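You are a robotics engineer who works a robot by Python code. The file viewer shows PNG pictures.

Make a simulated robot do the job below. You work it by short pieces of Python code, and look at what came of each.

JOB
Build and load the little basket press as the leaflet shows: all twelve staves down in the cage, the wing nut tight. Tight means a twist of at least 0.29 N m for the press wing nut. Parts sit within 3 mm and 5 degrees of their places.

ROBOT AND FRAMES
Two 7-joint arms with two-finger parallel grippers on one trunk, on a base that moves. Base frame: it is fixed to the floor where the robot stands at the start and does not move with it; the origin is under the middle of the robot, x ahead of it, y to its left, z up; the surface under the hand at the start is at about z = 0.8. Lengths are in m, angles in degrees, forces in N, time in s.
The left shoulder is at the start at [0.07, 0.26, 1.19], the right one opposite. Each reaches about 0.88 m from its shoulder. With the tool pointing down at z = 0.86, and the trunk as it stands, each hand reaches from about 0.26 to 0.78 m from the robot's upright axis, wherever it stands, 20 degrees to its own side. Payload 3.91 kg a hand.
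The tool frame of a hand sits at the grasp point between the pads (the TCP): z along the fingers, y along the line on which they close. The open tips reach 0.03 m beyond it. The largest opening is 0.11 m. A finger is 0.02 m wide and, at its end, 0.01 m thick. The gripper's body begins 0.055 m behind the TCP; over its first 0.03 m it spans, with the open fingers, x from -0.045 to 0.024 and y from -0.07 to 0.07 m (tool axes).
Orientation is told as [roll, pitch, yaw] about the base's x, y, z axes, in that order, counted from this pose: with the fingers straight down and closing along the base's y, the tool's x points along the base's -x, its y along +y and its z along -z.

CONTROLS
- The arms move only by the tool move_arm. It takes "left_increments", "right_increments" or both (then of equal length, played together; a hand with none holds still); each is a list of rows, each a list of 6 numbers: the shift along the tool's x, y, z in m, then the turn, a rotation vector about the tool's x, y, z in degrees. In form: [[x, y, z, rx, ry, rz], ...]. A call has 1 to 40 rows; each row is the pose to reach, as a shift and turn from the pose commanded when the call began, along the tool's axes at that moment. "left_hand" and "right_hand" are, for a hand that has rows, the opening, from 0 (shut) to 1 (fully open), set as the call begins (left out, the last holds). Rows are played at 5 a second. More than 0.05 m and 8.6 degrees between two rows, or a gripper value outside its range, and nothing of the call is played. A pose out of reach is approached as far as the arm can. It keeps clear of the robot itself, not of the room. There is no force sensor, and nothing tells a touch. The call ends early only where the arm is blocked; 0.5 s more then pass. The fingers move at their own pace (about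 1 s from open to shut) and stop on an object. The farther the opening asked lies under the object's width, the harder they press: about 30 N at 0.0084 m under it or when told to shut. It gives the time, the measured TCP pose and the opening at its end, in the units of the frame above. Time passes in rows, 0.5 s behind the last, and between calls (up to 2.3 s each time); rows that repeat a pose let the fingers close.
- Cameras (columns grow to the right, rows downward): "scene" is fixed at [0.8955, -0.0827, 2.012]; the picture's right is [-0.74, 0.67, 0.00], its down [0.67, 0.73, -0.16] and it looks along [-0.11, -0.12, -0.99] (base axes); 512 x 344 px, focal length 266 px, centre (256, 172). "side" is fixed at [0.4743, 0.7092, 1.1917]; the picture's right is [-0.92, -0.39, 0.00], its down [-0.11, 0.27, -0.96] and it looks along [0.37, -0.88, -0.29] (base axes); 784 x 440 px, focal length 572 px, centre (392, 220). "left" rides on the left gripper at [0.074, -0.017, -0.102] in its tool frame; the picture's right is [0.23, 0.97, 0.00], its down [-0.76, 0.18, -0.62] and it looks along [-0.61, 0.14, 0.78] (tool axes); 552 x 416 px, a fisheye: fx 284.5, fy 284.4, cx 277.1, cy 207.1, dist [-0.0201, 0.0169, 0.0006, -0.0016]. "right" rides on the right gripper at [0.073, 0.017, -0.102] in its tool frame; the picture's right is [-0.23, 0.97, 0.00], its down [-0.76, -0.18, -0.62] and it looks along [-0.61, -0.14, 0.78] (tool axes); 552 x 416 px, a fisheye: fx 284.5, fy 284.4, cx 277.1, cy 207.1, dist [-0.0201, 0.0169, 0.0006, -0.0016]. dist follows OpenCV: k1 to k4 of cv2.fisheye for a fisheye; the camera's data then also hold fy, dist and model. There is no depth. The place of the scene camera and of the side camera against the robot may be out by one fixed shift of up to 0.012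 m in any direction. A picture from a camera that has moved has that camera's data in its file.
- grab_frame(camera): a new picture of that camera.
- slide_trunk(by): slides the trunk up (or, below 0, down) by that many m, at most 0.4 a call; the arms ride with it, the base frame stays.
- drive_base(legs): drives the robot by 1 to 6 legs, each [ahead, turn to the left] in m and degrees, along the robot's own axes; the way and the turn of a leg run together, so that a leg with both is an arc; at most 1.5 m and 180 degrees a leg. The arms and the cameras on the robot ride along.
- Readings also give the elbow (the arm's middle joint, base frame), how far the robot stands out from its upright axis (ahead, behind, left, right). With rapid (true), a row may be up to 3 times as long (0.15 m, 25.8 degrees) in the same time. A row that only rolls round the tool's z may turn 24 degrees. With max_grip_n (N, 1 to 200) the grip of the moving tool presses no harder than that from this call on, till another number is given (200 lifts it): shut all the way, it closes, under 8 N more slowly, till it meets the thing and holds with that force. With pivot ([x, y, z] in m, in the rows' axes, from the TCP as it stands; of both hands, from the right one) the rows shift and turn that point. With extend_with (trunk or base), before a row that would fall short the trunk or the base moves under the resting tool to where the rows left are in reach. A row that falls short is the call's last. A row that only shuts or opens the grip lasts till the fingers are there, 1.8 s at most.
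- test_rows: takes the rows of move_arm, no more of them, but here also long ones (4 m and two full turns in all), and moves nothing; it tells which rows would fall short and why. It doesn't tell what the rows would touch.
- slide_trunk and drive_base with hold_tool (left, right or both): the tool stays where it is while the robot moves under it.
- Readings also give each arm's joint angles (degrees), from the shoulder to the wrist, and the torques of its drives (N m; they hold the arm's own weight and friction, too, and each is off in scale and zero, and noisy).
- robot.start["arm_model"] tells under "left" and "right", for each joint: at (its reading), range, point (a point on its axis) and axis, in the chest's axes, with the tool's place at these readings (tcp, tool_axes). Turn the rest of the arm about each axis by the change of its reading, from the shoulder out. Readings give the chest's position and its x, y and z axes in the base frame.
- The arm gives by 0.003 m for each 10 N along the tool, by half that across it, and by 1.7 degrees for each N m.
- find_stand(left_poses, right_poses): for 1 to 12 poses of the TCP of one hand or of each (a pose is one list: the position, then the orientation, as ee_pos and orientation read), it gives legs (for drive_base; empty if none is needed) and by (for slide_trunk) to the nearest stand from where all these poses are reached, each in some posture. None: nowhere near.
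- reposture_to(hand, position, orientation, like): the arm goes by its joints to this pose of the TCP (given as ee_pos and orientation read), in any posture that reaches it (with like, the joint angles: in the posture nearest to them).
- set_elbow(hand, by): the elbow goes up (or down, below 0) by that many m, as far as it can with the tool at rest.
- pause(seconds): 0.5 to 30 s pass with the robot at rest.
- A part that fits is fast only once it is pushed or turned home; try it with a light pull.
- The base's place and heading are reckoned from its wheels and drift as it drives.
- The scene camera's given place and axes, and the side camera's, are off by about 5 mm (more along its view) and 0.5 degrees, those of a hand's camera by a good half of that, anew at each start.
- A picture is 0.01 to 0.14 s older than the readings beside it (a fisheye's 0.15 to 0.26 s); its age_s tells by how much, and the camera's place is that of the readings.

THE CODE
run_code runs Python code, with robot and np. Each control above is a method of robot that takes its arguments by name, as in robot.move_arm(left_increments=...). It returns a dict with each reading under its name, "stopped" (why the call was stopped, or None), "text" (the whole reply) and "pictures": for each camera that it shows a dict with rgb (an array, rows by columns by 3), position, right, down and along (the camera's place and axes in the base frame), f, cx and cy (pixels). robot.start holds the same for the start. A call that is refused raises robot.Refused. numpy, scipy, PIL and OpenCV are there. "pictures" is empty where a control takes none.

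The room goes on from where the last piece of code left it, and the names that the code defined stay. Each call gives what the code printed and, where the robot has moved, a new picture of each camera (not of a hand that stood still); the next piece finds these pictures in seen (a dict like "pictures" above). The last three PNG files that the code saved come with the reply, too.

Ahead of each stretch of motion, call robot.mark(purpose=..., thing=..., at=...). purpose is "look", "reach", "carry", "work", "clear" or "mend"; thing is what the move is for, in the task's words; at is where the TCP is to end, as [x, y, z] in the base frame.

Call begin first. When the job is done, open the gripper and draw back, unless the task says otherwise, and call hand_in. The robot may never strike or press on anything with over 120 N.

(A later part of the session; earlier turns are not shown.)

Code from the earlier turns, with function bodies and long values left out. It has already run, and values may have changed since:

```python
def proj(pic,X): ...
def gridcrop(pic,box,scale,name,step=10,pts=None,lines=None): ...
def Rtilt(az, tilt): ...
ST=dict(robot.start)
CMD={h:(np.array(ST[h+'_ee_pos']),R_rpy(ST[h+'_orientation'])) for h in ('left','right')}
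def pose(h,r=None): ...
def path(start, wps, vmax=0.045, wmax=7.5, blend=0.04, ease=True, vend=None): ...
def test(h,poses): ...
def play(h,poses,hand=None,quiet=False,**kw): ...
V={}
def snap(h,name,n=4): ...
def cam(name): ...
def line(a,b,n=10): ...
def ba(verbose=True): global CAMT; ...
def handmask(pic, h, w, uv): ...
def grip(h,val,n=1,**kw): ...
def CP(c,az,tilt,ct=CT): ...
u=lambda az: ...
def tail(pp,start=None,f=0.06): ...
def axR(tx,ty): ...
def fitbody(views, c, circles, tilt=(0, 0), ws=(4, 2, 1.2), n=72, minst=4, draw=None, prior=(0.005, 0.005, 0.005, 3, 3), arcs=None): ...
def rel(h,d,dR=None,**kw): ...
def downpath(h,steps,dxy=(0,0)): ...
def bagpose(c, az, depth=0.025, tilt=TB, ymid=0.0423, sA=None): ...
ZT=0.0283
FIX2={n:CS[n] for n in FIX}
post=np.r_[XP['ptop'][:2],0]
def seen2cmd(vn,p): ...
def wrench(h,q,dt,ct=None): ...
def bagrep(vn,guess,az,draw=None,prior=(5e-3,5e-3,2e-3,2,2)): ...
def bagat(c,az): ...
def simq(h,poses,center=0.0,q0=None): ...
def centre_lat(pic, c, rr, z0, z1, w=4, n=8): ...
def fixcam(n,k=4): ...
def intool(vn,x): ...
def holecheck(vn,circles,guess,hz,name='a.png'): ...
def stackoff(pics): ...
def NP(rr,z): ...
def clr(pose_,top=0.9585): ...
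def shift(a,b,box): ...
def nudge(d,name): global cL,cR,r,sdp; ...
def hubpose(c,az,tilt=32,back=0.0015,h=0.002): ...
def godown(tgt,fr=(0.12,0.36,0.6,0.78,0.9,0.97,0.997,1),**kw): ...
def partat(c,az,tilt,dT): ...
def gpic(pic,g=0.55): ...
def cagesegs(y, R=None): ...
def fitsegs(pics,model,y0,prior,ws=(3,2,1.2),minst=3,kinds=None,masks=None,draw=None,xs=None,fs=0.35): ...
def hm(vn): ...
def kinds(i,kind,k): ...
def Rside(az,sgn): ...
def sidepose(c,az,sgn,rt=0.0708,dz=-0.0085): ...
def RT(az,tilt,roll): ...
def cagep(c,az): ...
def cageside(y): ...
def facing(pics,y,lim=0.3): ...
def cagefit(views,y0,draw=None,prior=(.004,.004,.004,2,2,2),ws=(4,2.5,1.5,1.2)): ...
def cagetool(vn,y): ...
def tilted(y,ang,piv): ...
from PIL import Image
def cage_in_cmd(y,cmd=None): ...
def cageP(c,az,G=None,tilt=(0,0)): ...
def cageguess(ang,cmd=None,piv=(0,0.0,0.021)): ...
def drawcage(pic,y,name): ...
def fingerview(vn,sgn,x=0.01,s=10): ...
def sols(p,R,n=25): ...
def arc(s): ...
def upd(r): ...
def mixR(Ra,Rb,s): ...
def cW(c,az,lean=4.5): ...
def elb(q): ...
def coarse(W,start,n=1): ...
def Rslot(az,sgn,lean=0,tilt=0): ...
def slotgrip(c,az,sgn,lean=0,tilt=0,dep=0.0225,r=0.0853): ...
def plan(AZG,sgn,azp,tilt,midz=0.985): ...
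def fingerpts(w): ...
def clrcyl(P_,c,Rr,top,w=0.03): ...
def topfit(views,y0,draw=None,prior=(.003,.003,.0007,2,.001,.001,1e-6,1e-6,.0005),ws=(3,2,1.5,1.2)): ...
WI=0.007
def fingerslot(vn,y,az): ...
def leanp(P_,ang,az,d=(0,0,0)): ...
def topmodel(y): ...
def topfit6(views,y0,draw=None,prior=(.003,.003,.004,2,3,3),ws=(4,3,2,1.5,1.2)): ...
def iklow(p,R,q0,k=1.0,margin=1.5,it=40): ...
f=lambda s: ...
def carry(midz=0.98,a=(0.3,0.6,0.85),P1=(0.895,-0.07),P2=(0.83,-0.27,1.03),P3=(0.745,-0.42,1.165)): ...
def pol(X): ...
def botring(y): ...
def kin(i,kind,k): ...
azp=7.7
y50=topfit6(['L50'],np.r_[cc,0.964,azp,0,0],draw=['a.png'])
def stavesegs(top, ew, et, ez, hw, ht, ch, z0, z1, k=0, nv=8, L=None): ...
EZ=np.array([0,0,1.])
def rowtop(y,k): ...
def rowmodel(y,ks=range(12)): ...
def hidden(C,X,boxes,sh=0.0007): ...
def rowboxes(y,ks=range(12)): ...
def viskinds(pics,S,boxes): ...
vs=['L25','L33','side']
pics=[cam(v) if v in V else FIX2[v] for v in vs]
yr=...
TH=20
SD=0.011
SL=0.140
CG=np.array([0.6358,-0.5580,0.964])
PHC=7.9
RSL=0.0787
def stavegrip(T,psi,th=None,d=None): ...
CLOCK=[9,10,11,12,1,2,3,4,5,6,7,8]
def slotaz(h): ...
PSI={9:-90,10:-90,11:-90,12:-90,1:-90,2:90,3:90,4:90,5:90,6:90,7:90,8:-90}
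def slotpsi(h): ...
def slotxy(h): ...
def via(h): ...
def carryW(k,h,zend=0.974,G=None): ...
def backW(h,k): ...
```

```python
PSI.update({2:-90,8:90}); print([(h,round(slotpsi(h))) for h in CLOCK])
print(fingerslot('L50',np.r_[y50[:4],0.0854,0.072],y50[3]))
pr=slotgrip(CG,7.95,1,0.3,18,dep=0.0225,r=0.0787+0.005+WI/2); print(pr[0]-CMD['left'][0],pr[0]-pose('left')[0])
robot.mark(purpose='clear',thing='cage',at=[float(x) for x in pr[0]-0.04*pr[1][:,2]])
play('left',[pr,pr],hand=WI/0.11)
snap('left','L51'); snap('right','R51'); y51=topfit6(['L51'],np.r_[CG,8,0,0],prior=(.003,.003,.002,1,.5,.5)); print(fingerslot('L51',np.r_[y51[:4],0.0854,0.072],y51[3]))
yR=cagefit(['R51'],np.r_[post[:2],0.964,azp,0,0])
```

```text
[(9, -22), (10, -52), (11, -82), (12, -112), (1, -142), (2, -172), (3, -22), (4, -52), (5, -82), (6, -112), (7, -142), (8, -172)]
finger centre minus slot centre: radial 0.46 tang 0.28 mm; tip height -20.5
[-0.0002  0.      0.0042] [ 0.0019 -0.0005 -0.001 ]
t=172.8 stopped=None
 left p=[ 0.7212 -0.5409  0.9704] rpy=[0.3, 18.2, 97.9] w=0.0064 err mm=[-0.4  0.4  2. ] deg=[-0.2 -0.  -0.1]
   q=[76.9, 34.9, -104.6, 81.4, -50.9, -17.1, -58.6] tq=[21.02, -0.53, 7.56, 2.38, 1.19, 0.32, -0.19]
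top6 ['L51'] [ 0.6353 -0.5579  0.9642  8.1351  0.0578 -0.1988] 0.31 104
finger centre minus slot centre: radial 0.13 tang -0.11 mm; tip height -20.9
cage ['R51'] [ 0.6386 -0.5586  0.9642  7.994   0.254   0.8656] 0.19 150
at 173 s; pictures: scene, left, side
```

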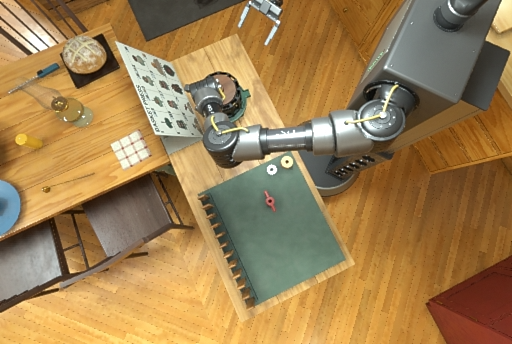

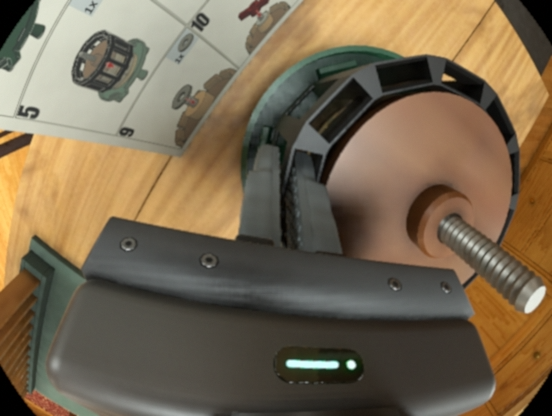

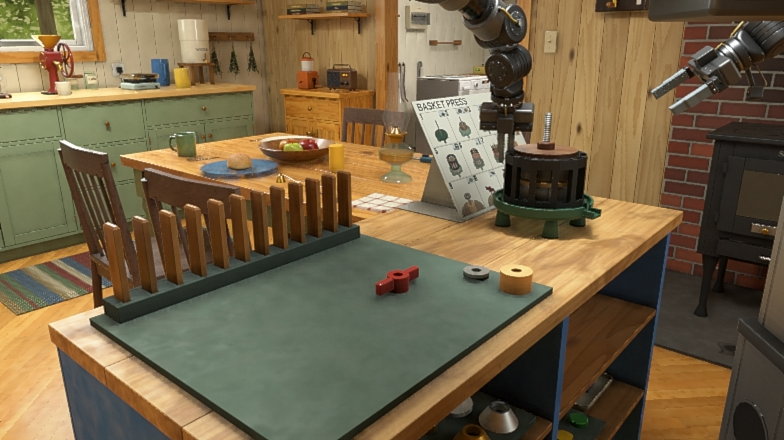

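```python
pa,Ra=CMD['left']; ex=[(pa-d*Ra[:,2],Ra) for d in (0.004,0.012,0.023)]
T=rowtop(yr,0); psi=yr[2]
W=[(pa-0.052*Ra[:,2],Ra),stavegrip([0.82,-0.39,1.015],-50),stavegrip(T+[0,0,0.045]-0.02*u(psi),psi),stavegrip(T+[0,0,0.032],psi)]
pp=ex+tail(path(ex[-1],W,vmax=0.045,blend=0.02)); print(len(pp),test('left',pp))
robot.mark(purpose='reach',thing='stave',at=[float(x) for x in stavegrip(T,psi)[0]])
play('left',pp)
snap('left','L52'); snap('right','R52'); fixcam('side'); fixcam('scene')
yR=cagefit(['R52'],np.r_[post[:2],0.964,azp,0,0])
pic=cam('L52'); S=rowmodel(yr,range(5)); kk=viskinds([pic],S,rowboxes(yr))
gridcrop(gpic(pic,0.7),(0,40,420,300),3.5,'a.png',0,lines=[proj(pic,s[2]) for s in S if kk(0,s[0],s[1])])
gridcrop(gpic(cam('R52'),0.6),(185,0,365,185),6,'b.png',0)
```

```text
16 every row is in reach
t=176.8 stopped=None
 left p=[ 0.9797 -0.2771  0.9997] rpy=[0.2, 19.8, 162.4] w=0.0072 err mm=[-0.1 -0.2  0.5] deg=[-0.1  0.2  0.1]
   q=[77.0, 73.6, -104.0, 93.4, -57.1, -23.9, -19.7] tq=[12.07, 3.66, 6.07, 0.64, 0.13, -0.44, -0.18]
cage ['R52'] [ 0.6401 -0.5571  0.9635  8.7769  0.2427  0.8426] 0.19 148
at 177 s; pictures: scene, left, side, a.png, b.png
```

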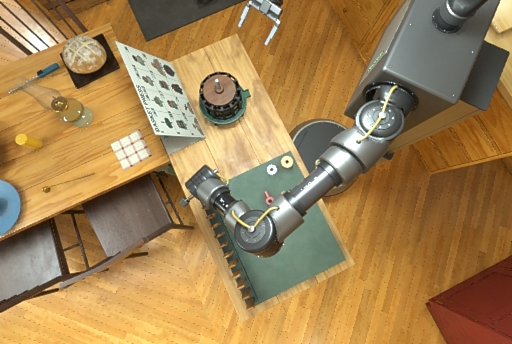

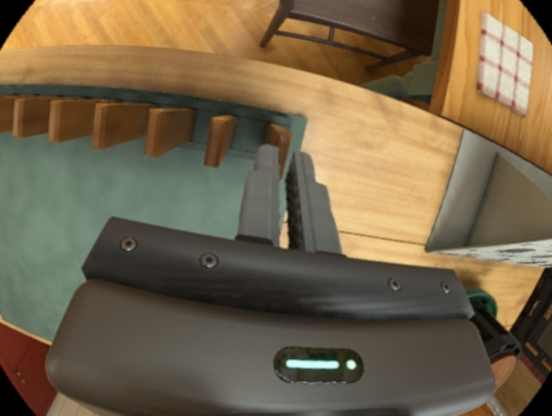

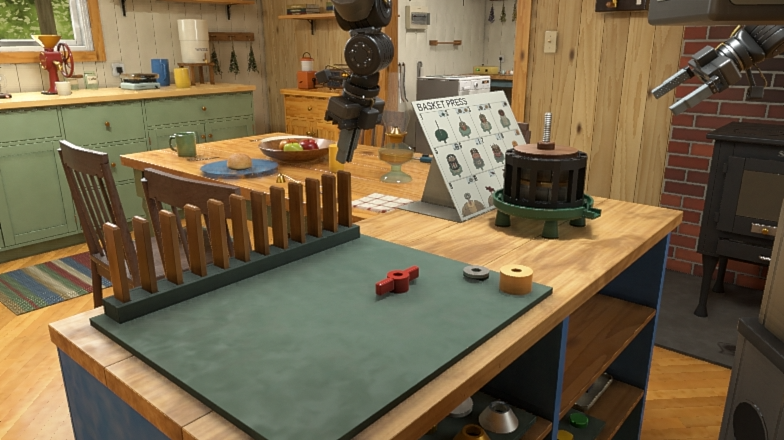

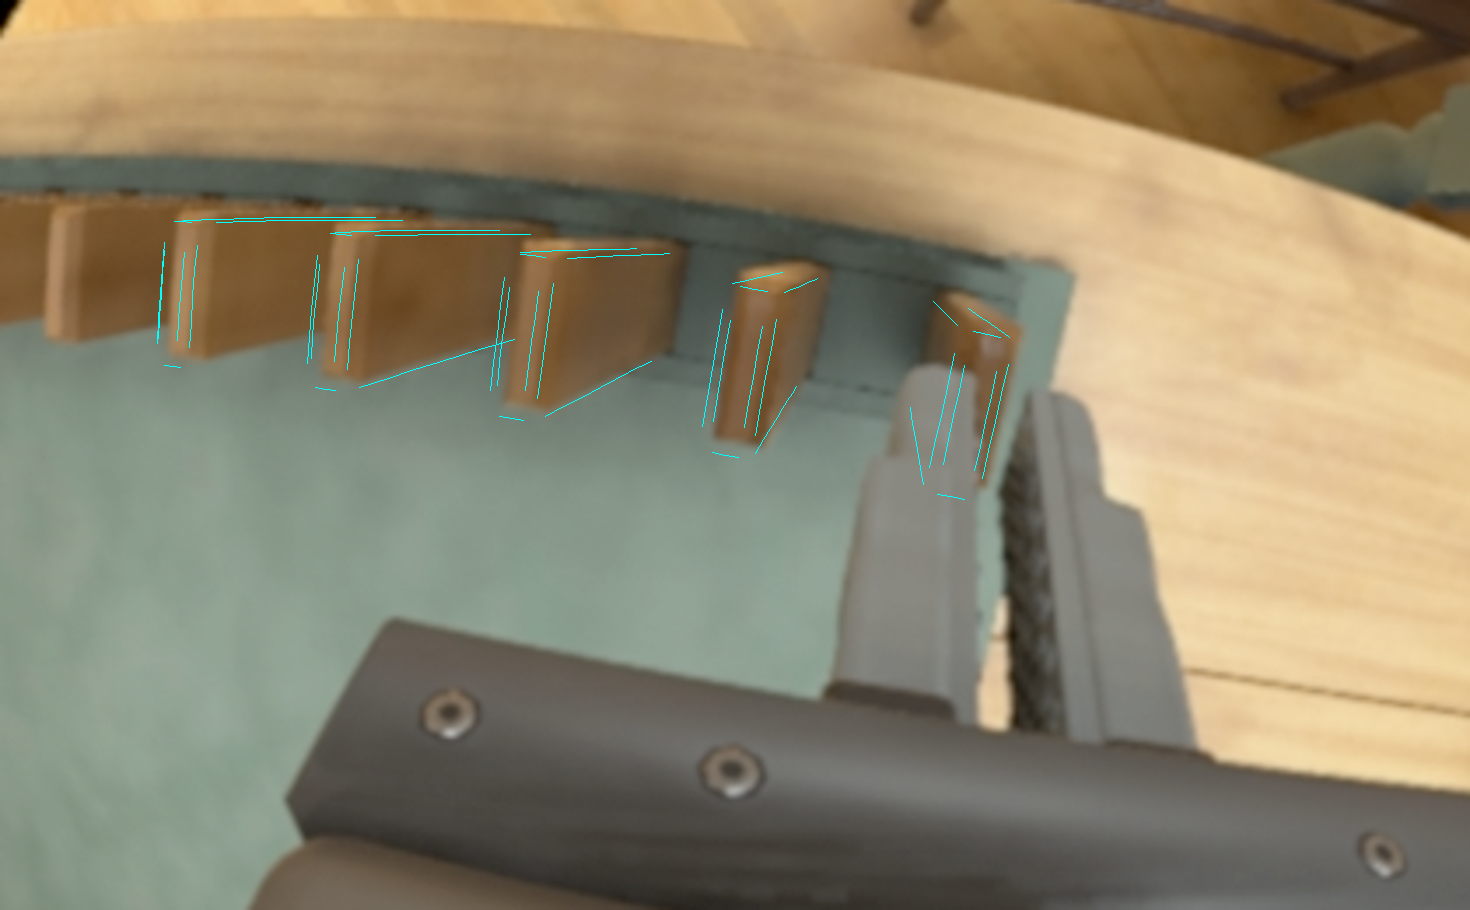

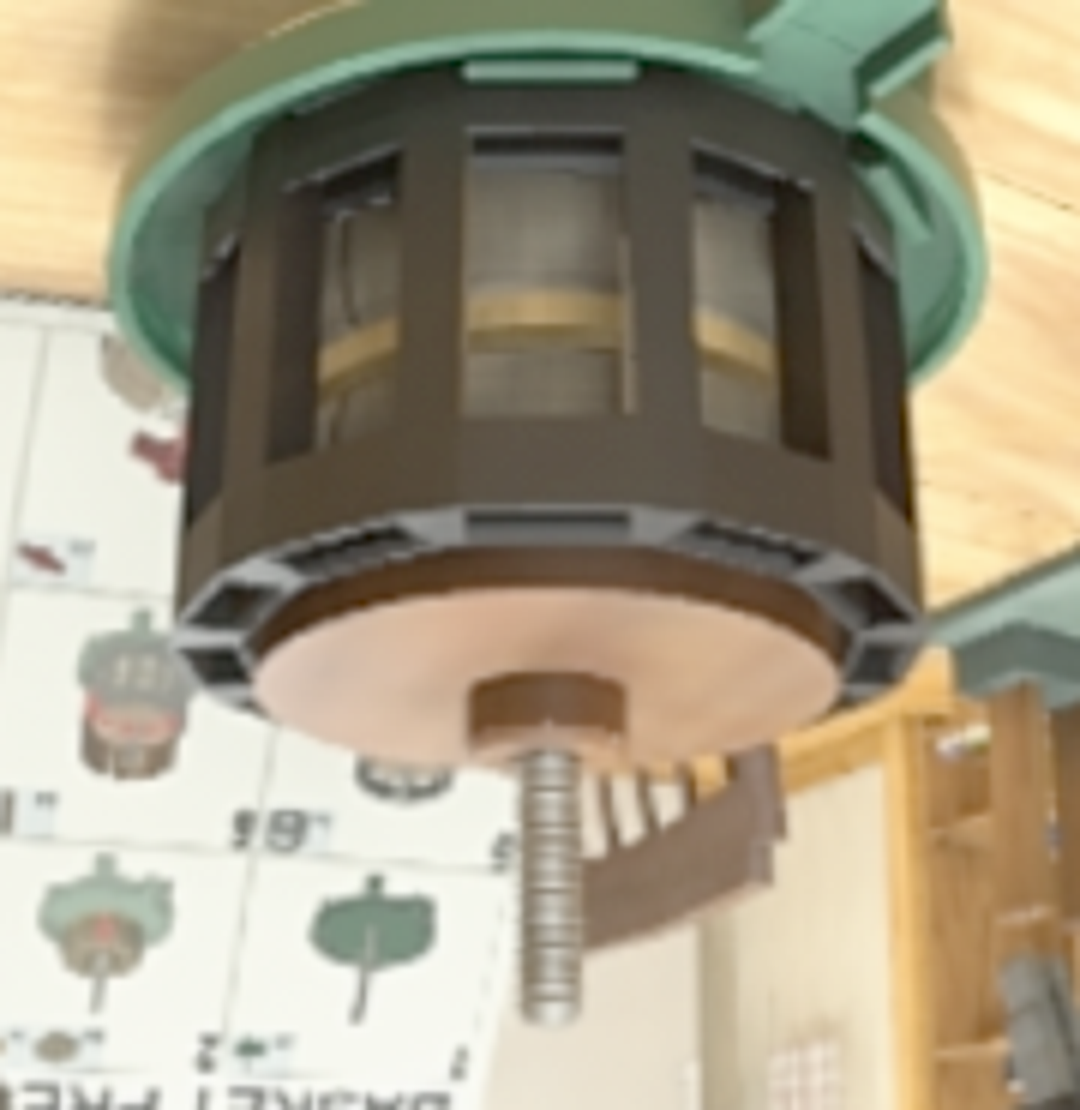

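```python
yr[4]=0.015; yr[5]=0.005; yr[7]=0.0045; CHI=0.0025
def stavesegs(top,ew,et,ez,hw,ht,ch,z0,z1,k=0,nv=8):
    out=[]
    for a in(-1,1):
        for b in(-1,1):
            o=top+a*hw*ew+b*ht*et; out.append((('v',a,b),k,line(o-z0*ez,o-z1*ez,nv)))
        out.append((('sw',a,0),k,line(top+a*hw*ew-.6*ht*et-ch*ez,top+a*hw*ew+.6*ht*et-ch*ez,4)))
        out.append((('st',0,a),k,line(top+a*ht*et-.75*hw*ew-ch*ez,top+a*ht*et+.75*hw*ew-ch*ez,6)))
    return out
def rowfit(vn,y0,ks,draw=None,prior=(.003,.003,.5,.0003,1e-5,1e-5,.0015,1e-5),ws=(3,2,1.5,1.2),k0=None):
    pic=cam(vn); k0=ks[0] if k0 is None else k0
    yy=np.array(y0); yy[:2]=rowtop(y0,k0)[:2]; kr=[k-k0 for k in ks]
    def model(y):
        out=[]
        for k in kr: out+=stavesegs(rowtop(y,k),u(y[2]),u(y[2]+90),EZ,y[4],y[5],y[7],0.008,0.07,k,nv=5)
        return out
    vis=viskinds([pic],model(yy),rowboxes(yy,kr)); C=pic['position']
    def kinds(i,kind,k):
        d=C-rowtop(yy,k); sw=np.sign(d@u(yy[2])) if abs(d@u(yy[2]))>0.017 else 0; st=np.sign(d@u(yy[2]+90)) if abs(d@u(yy[2]+90))>0.007 else 0
        if kind[0]=='sw': return kind[1]!=sw and abs(d@u(yy[2]+90))<0.12   # silhouette end
        if kind[0]=='st': return kind[2]!=st and abs(d@u(yy[2]+90))<0.07
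        return vis(i,kind,k) and not(kind[1]==sw and kind[2]==st) and (kind[1]==sw or kind[2]==st)
    y,e,n=fitsegs([pic],model,yy,prior,ws=ws,minst=2,kinds=kinds,masks=[hm(vn)],draw=draw)
    print('row',vn,'shift a,b,z mm',np.round(1e3*np.array([(y[:2]-yy[:2])@u(y[2])[:2],(y[:2]-yy[:2])@u(y[2]+90)[:2],y[6]-yy[6]]),1),'dir %.2f pitch %.4f'%(y[2],y[3]),round(e,2),n)
    y[:2]=rowtop(y,-k0)[:2]; return y
g=yr.copy(); g[:2]+=(0.002*u(psi)-0.0012*u(psi+90))[:2]
yr1=rowfit('L52',g,range(5),draw=['a.png']); print(yr1,yr); print(V['L52']['p']-V['L52']['cmd'][0])
def tipin(vn,T,psi):
    v=V[vn]; tip=v['p']+v['R']@[0,0,ZT]; d=tip-T; return np.round(1e3*np.array([d@u(psi),d@u(psi+90),d[2]]),1)
print(tipin('L52',rowtop(yr1,0),psi))
```

```text
row L52 shift a,b,z mm [1.  0.6 3.8] dir -17.74 pitch 0.0404 0.16 78
[  0.9907  -0.281  -17.7401   0.0404   0.015    0.005    0.9554   0.0045] [  0.988   -0.2795 -17.8026   0.0418   0.015    0.005    0.9516   0.0045]
[-0.0004 -0.0005  0.0004]
[-2.2 -0.1 17.6]
at 177 s; pictures: a.png
```

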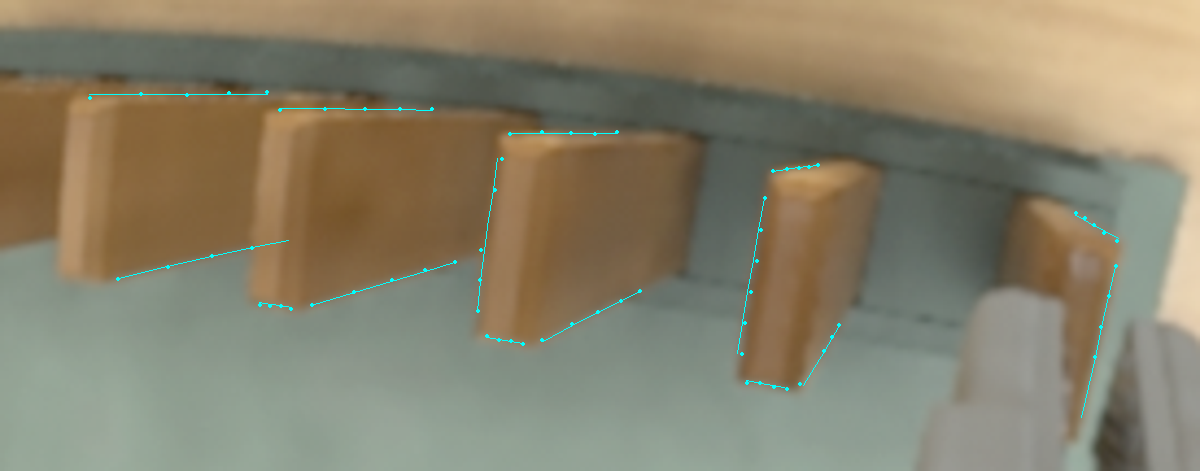

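```python
PRI=(.003,.003,.5,1e-7,1e-7,1e-7,.0015,1e-7)
yr1=rowfit('L52',g,range(4),draw=['a.png'],prior=PRI); print(yr1); print(tipin('L52',rowtop(yr1,0),psi))
yr2=rowfit('L52',g,range(3),prior=PRI[:6]+(1e-7,1e-7)); print(tipin('L52',rowtop(yr2,0),psi))
sd=FIX2['side']; pts=[proj(sd,V['L52']['p']+V['L52']['R']@np.array([x,y,ZT])) for x in(-.01,.01) for y in(-.0135,.0135)]
S=rowmodel(yr,range(2))
gridcrop(gpic(sd,0.7),(315,135,375,195),16,'b.png',0,pts=np.array(pts),lines=[proj(sd,s[2]) for s in S])
```

```text
row L52 shift a,b,z mm [ 1.1 -0.4 -0.8] dir -17.18 pitch 0.0418 0.34 65
[  0.9904  -0.282  -17.177    0.0418   0.015    0.005    0.9508   0.0045]
[-2.3  0.9 22.2]
row L52 shift a,b,z mm [ 0.6 -0.6  0. ] dir -17.56 pitch 0.0418 0.37 52
[-1.8  1.1 21.3]
at 177 s; pictures: a.png, b.png
```

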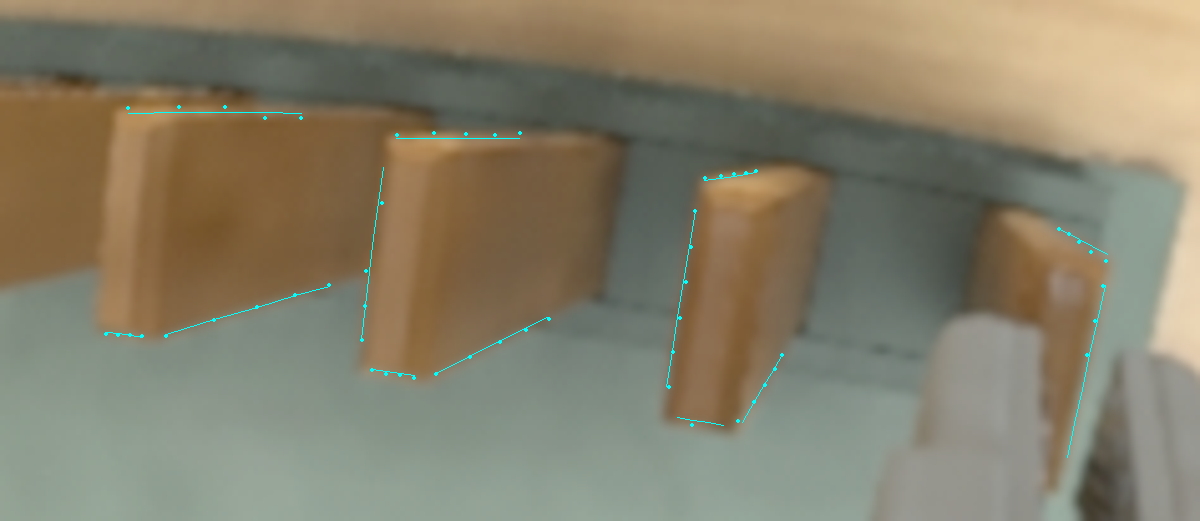

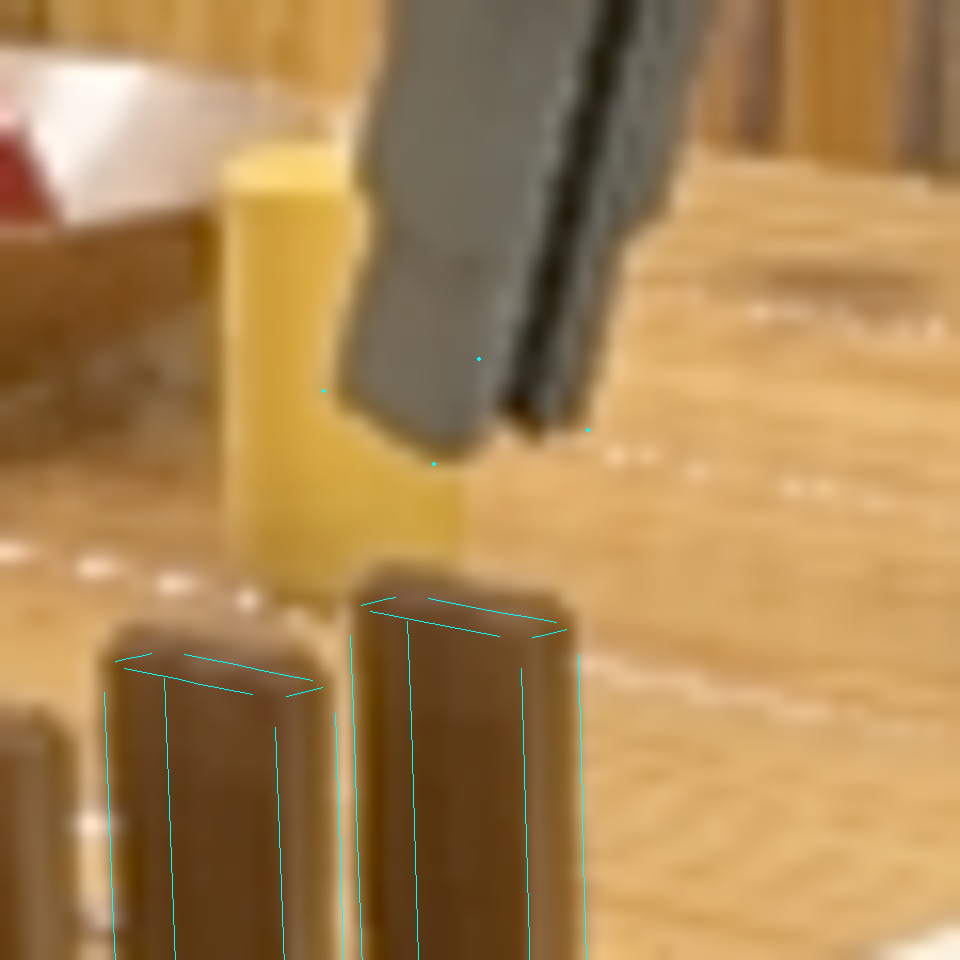

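```python
yr=yr2.copy(); yr[2]=-17.7; psi=yr[2]; WO=0.024
T=rowtop(yr,0); tgt=stavegrip(T,psi)
godown(tgt[0],fr=(0.04,0.16,0.42,0.7,0.9,0.995,1),hand=WO/0.11)
snap('left','L53')
y53=rowfit('L53',yr,range(3),prior=PRI,draw=['a.png']); print(tipin('L53',rowtop(y53,0),psi))
y53=rowfit('L53',yr,range(3),prior=PRI[:6]+(1e-7,1e-7)); print(tipin('L53',rowtop(y53,0),psi))
```

```text
t=178.3 stopped=None
 left p=[ 0.9819 -0.2803  0.9675] rpy=[0.1, 19.8, 162.4] w=0.0240 err mm=[ 0.2 -0.9  0.3] deg=[-0.   0.2  0.2]
   q=[73.3, 70.9, -106.2, 89.1, -50.7, -23.5, -21.2] tq=[12.67, 4.57, 5.03, 1.09, 0.26, -0.49, -0.21]
row L53 shift a,b,z mm [-1.   1.5 -1.3] dir -17.46 pitch 0.0418 0.2 54
[ 2.  -1.8 -8.9]
row L53 shift a,b,z mm [-0.5  1.4 -0. ] dir -17.32 pitch 0.0418 0.47 61
[  1.5  -1.7 -10.2]
at 178 s; pictures: scene, left, side, a.png
```

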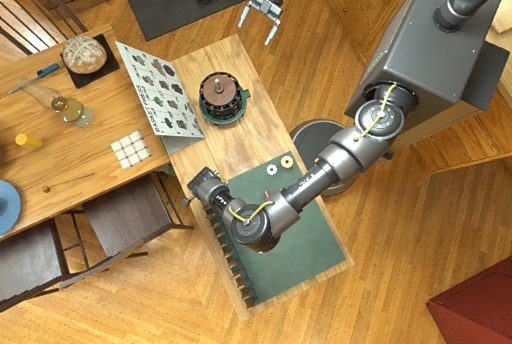

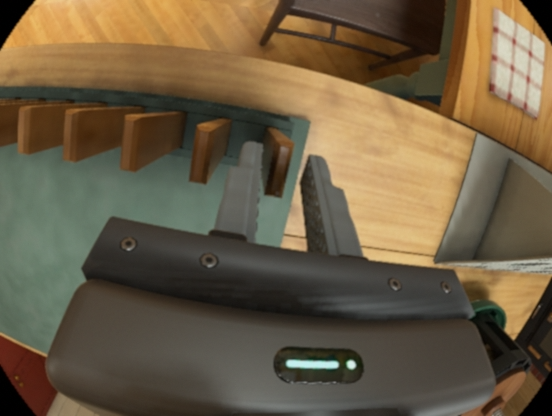

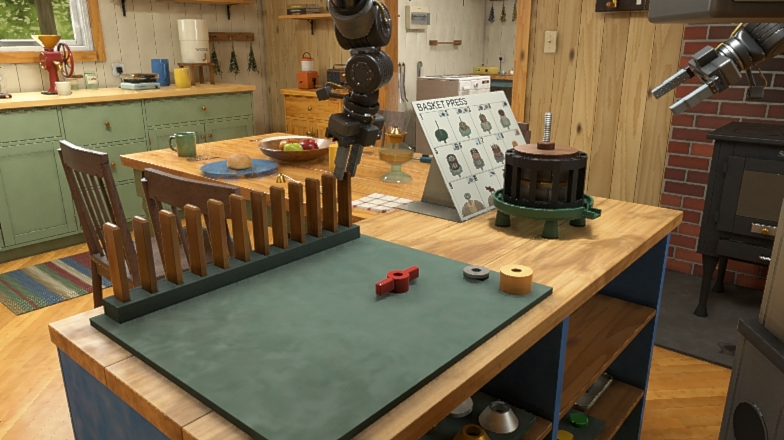

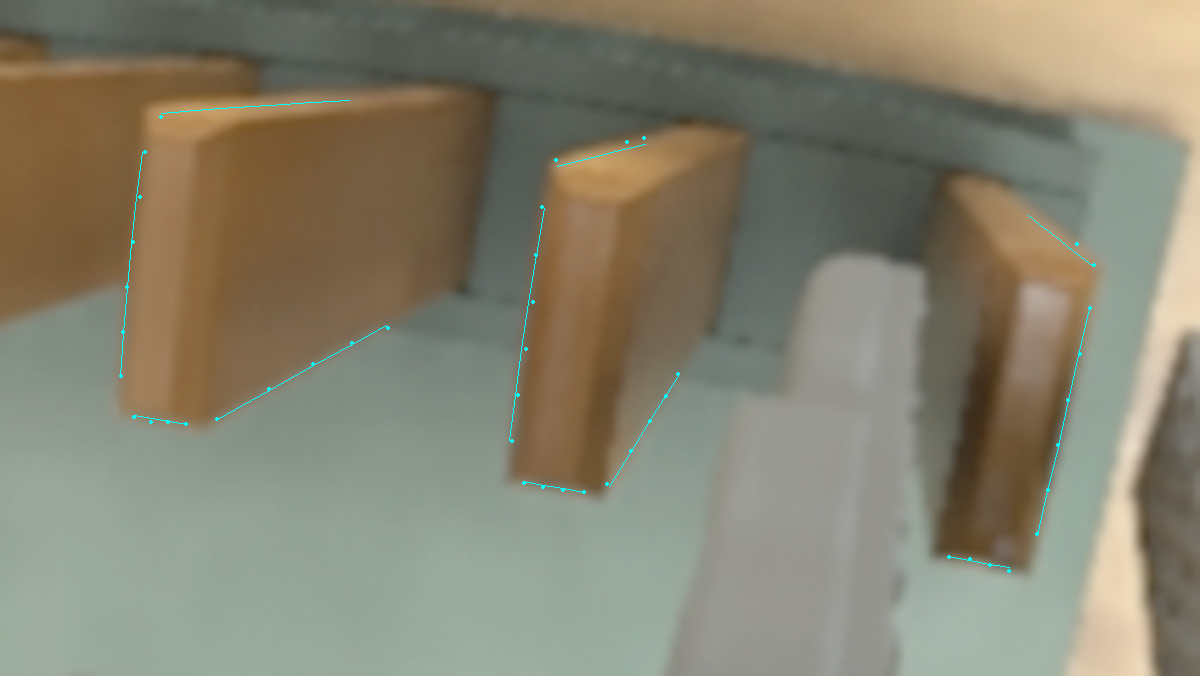

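```python
pa,Ra=CMD['left']; d=0.0015*u(psi+90)-0.0005*u(psi)+[0,0,-0.001]
play('left',[(pa+d,Ra)]*2,hand=0.0,max_grip_n=15)
snap('left','L54'); y54=rowfit('L54',y53,range(1,3),prior=PRI[:6]+(1e-7,1e-7)); print(tipin('L54',rowtop(y54,0),psi))
print(ST['left_width'])
gridcrop(gpic(cam('L54'),0.7),(220,100,350,230),8,'a.png',0)
```

```text
t=179.2 stopped=None
 left p=[ 0.9823 -0.2772  0.9663] rpy=[0.1, 19.8, 162.4] w=0.0099 err mm=[0.6 0.6 0.1] deg=[-0.   0.2  0.2]
   q=[73.0, 70.9, -106.2, 89.0, -50.4, -23.4, -21.4] tq=[11.96, 5.34, 6.19, 0.59, 0.32, -0.51, -0.21]
row L54 shift a,b,z mm [0.4 0.2 0. ] dir -17.24 pitch 0.0418 0.13 38
[  0.6  -0.3 -11.8]
0.0099
at 179 s; pictures: scene, left, side, a.png
```

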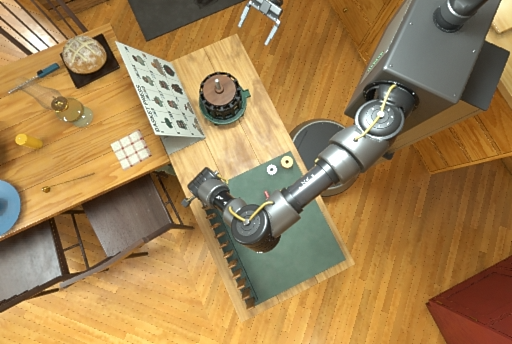

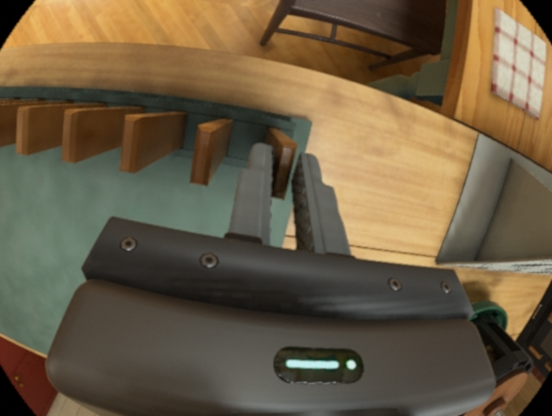

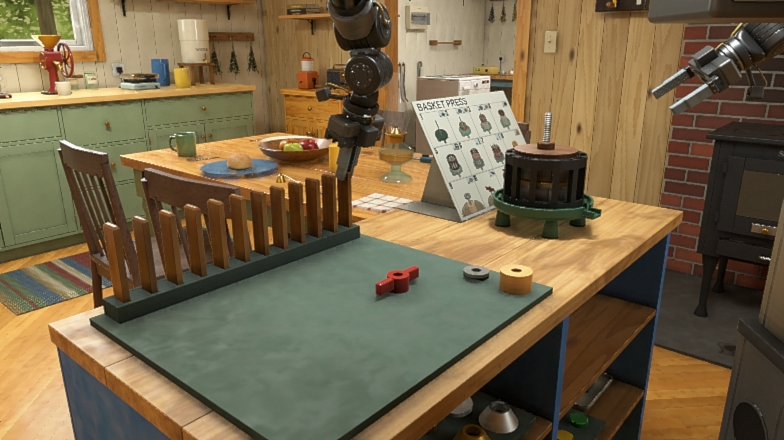

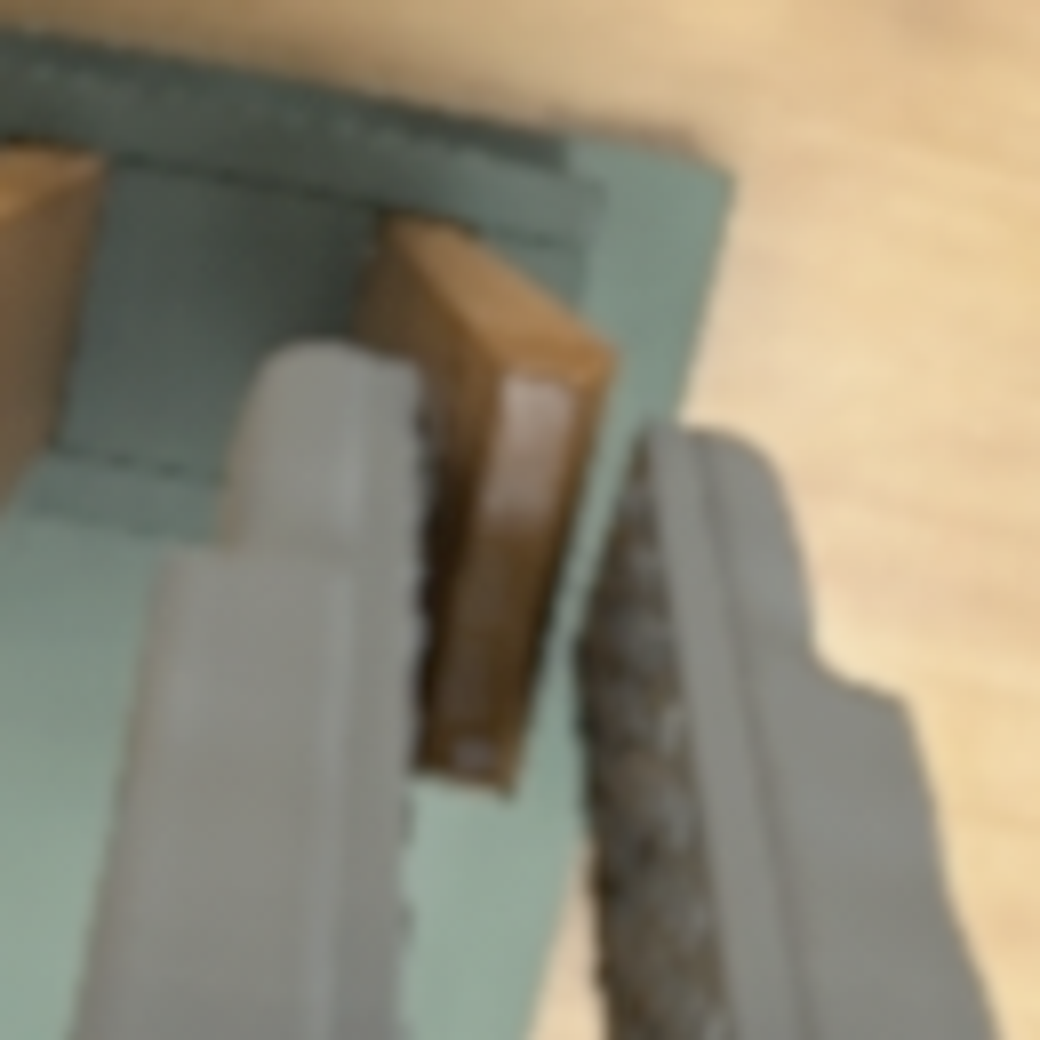

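```python
def lift_carry(k,h,zend=0.974):
    pa,Ra=CMD['left']; W=carryW(k,h,zend); 
    ex=[(pa+[0,0,d],Ra) for d in (0.003,0.013,0.031)]
    W[0]=(pa+[0,0,0.05],Ra); W[1]=(W[1][0]+[0,0,0.012],W[1][1])
    return ex+tail(path(ex[-1],W,vmax=0.047,wmax=8.2,blend=0.022,vend=0.25))
CG=np.array([0.6365,-0.5570,0.964]); PHC=8.6
pp=lift_carry(0,9); print(len(pp),test('left',pp))
robot.mark(purpose='carry',thing='stave',at=[float(x) for x in stavegrip(np.r_[slotxy(9),0.99],slotpsi(9))[0]])
play('left',pp)
snap('left','L55'); snap('right','R55'); fixcam('side')
Image.fromarray(gpic(cam('L55'),0.7)['rgb'][40:300,200:480]).resize((1400,1300),Image.BICUBIC).save('a.png')
gridcrop(gpic(cam('R55'),0.6),(200,60,380,240),6,'b.png',0)
gridcrop(gpic(FIX2['side'],0.7),(485,60,610,190),8,'c.png',0)
```

```text
17 every row is in reach
t=183.7 stopped=None
 left p=[ 0.6577 -0.4806  1.1284] rpy=[0.0, 19.7, 158.7] w=0.0093 err mm=[ 0.5 -0.  -1.2] deg=[0.1 0.3 0.1]
   q=[108.9, 19.1, -125.5, 108.4, -71.2, -5.6, 45.1] tq=[20.77, -0.38, 5.02, -0.64, -0.55, -0.47, -0.18]
at 184 s; pictures: scene, left, side, a.png, b.png, c.png
```

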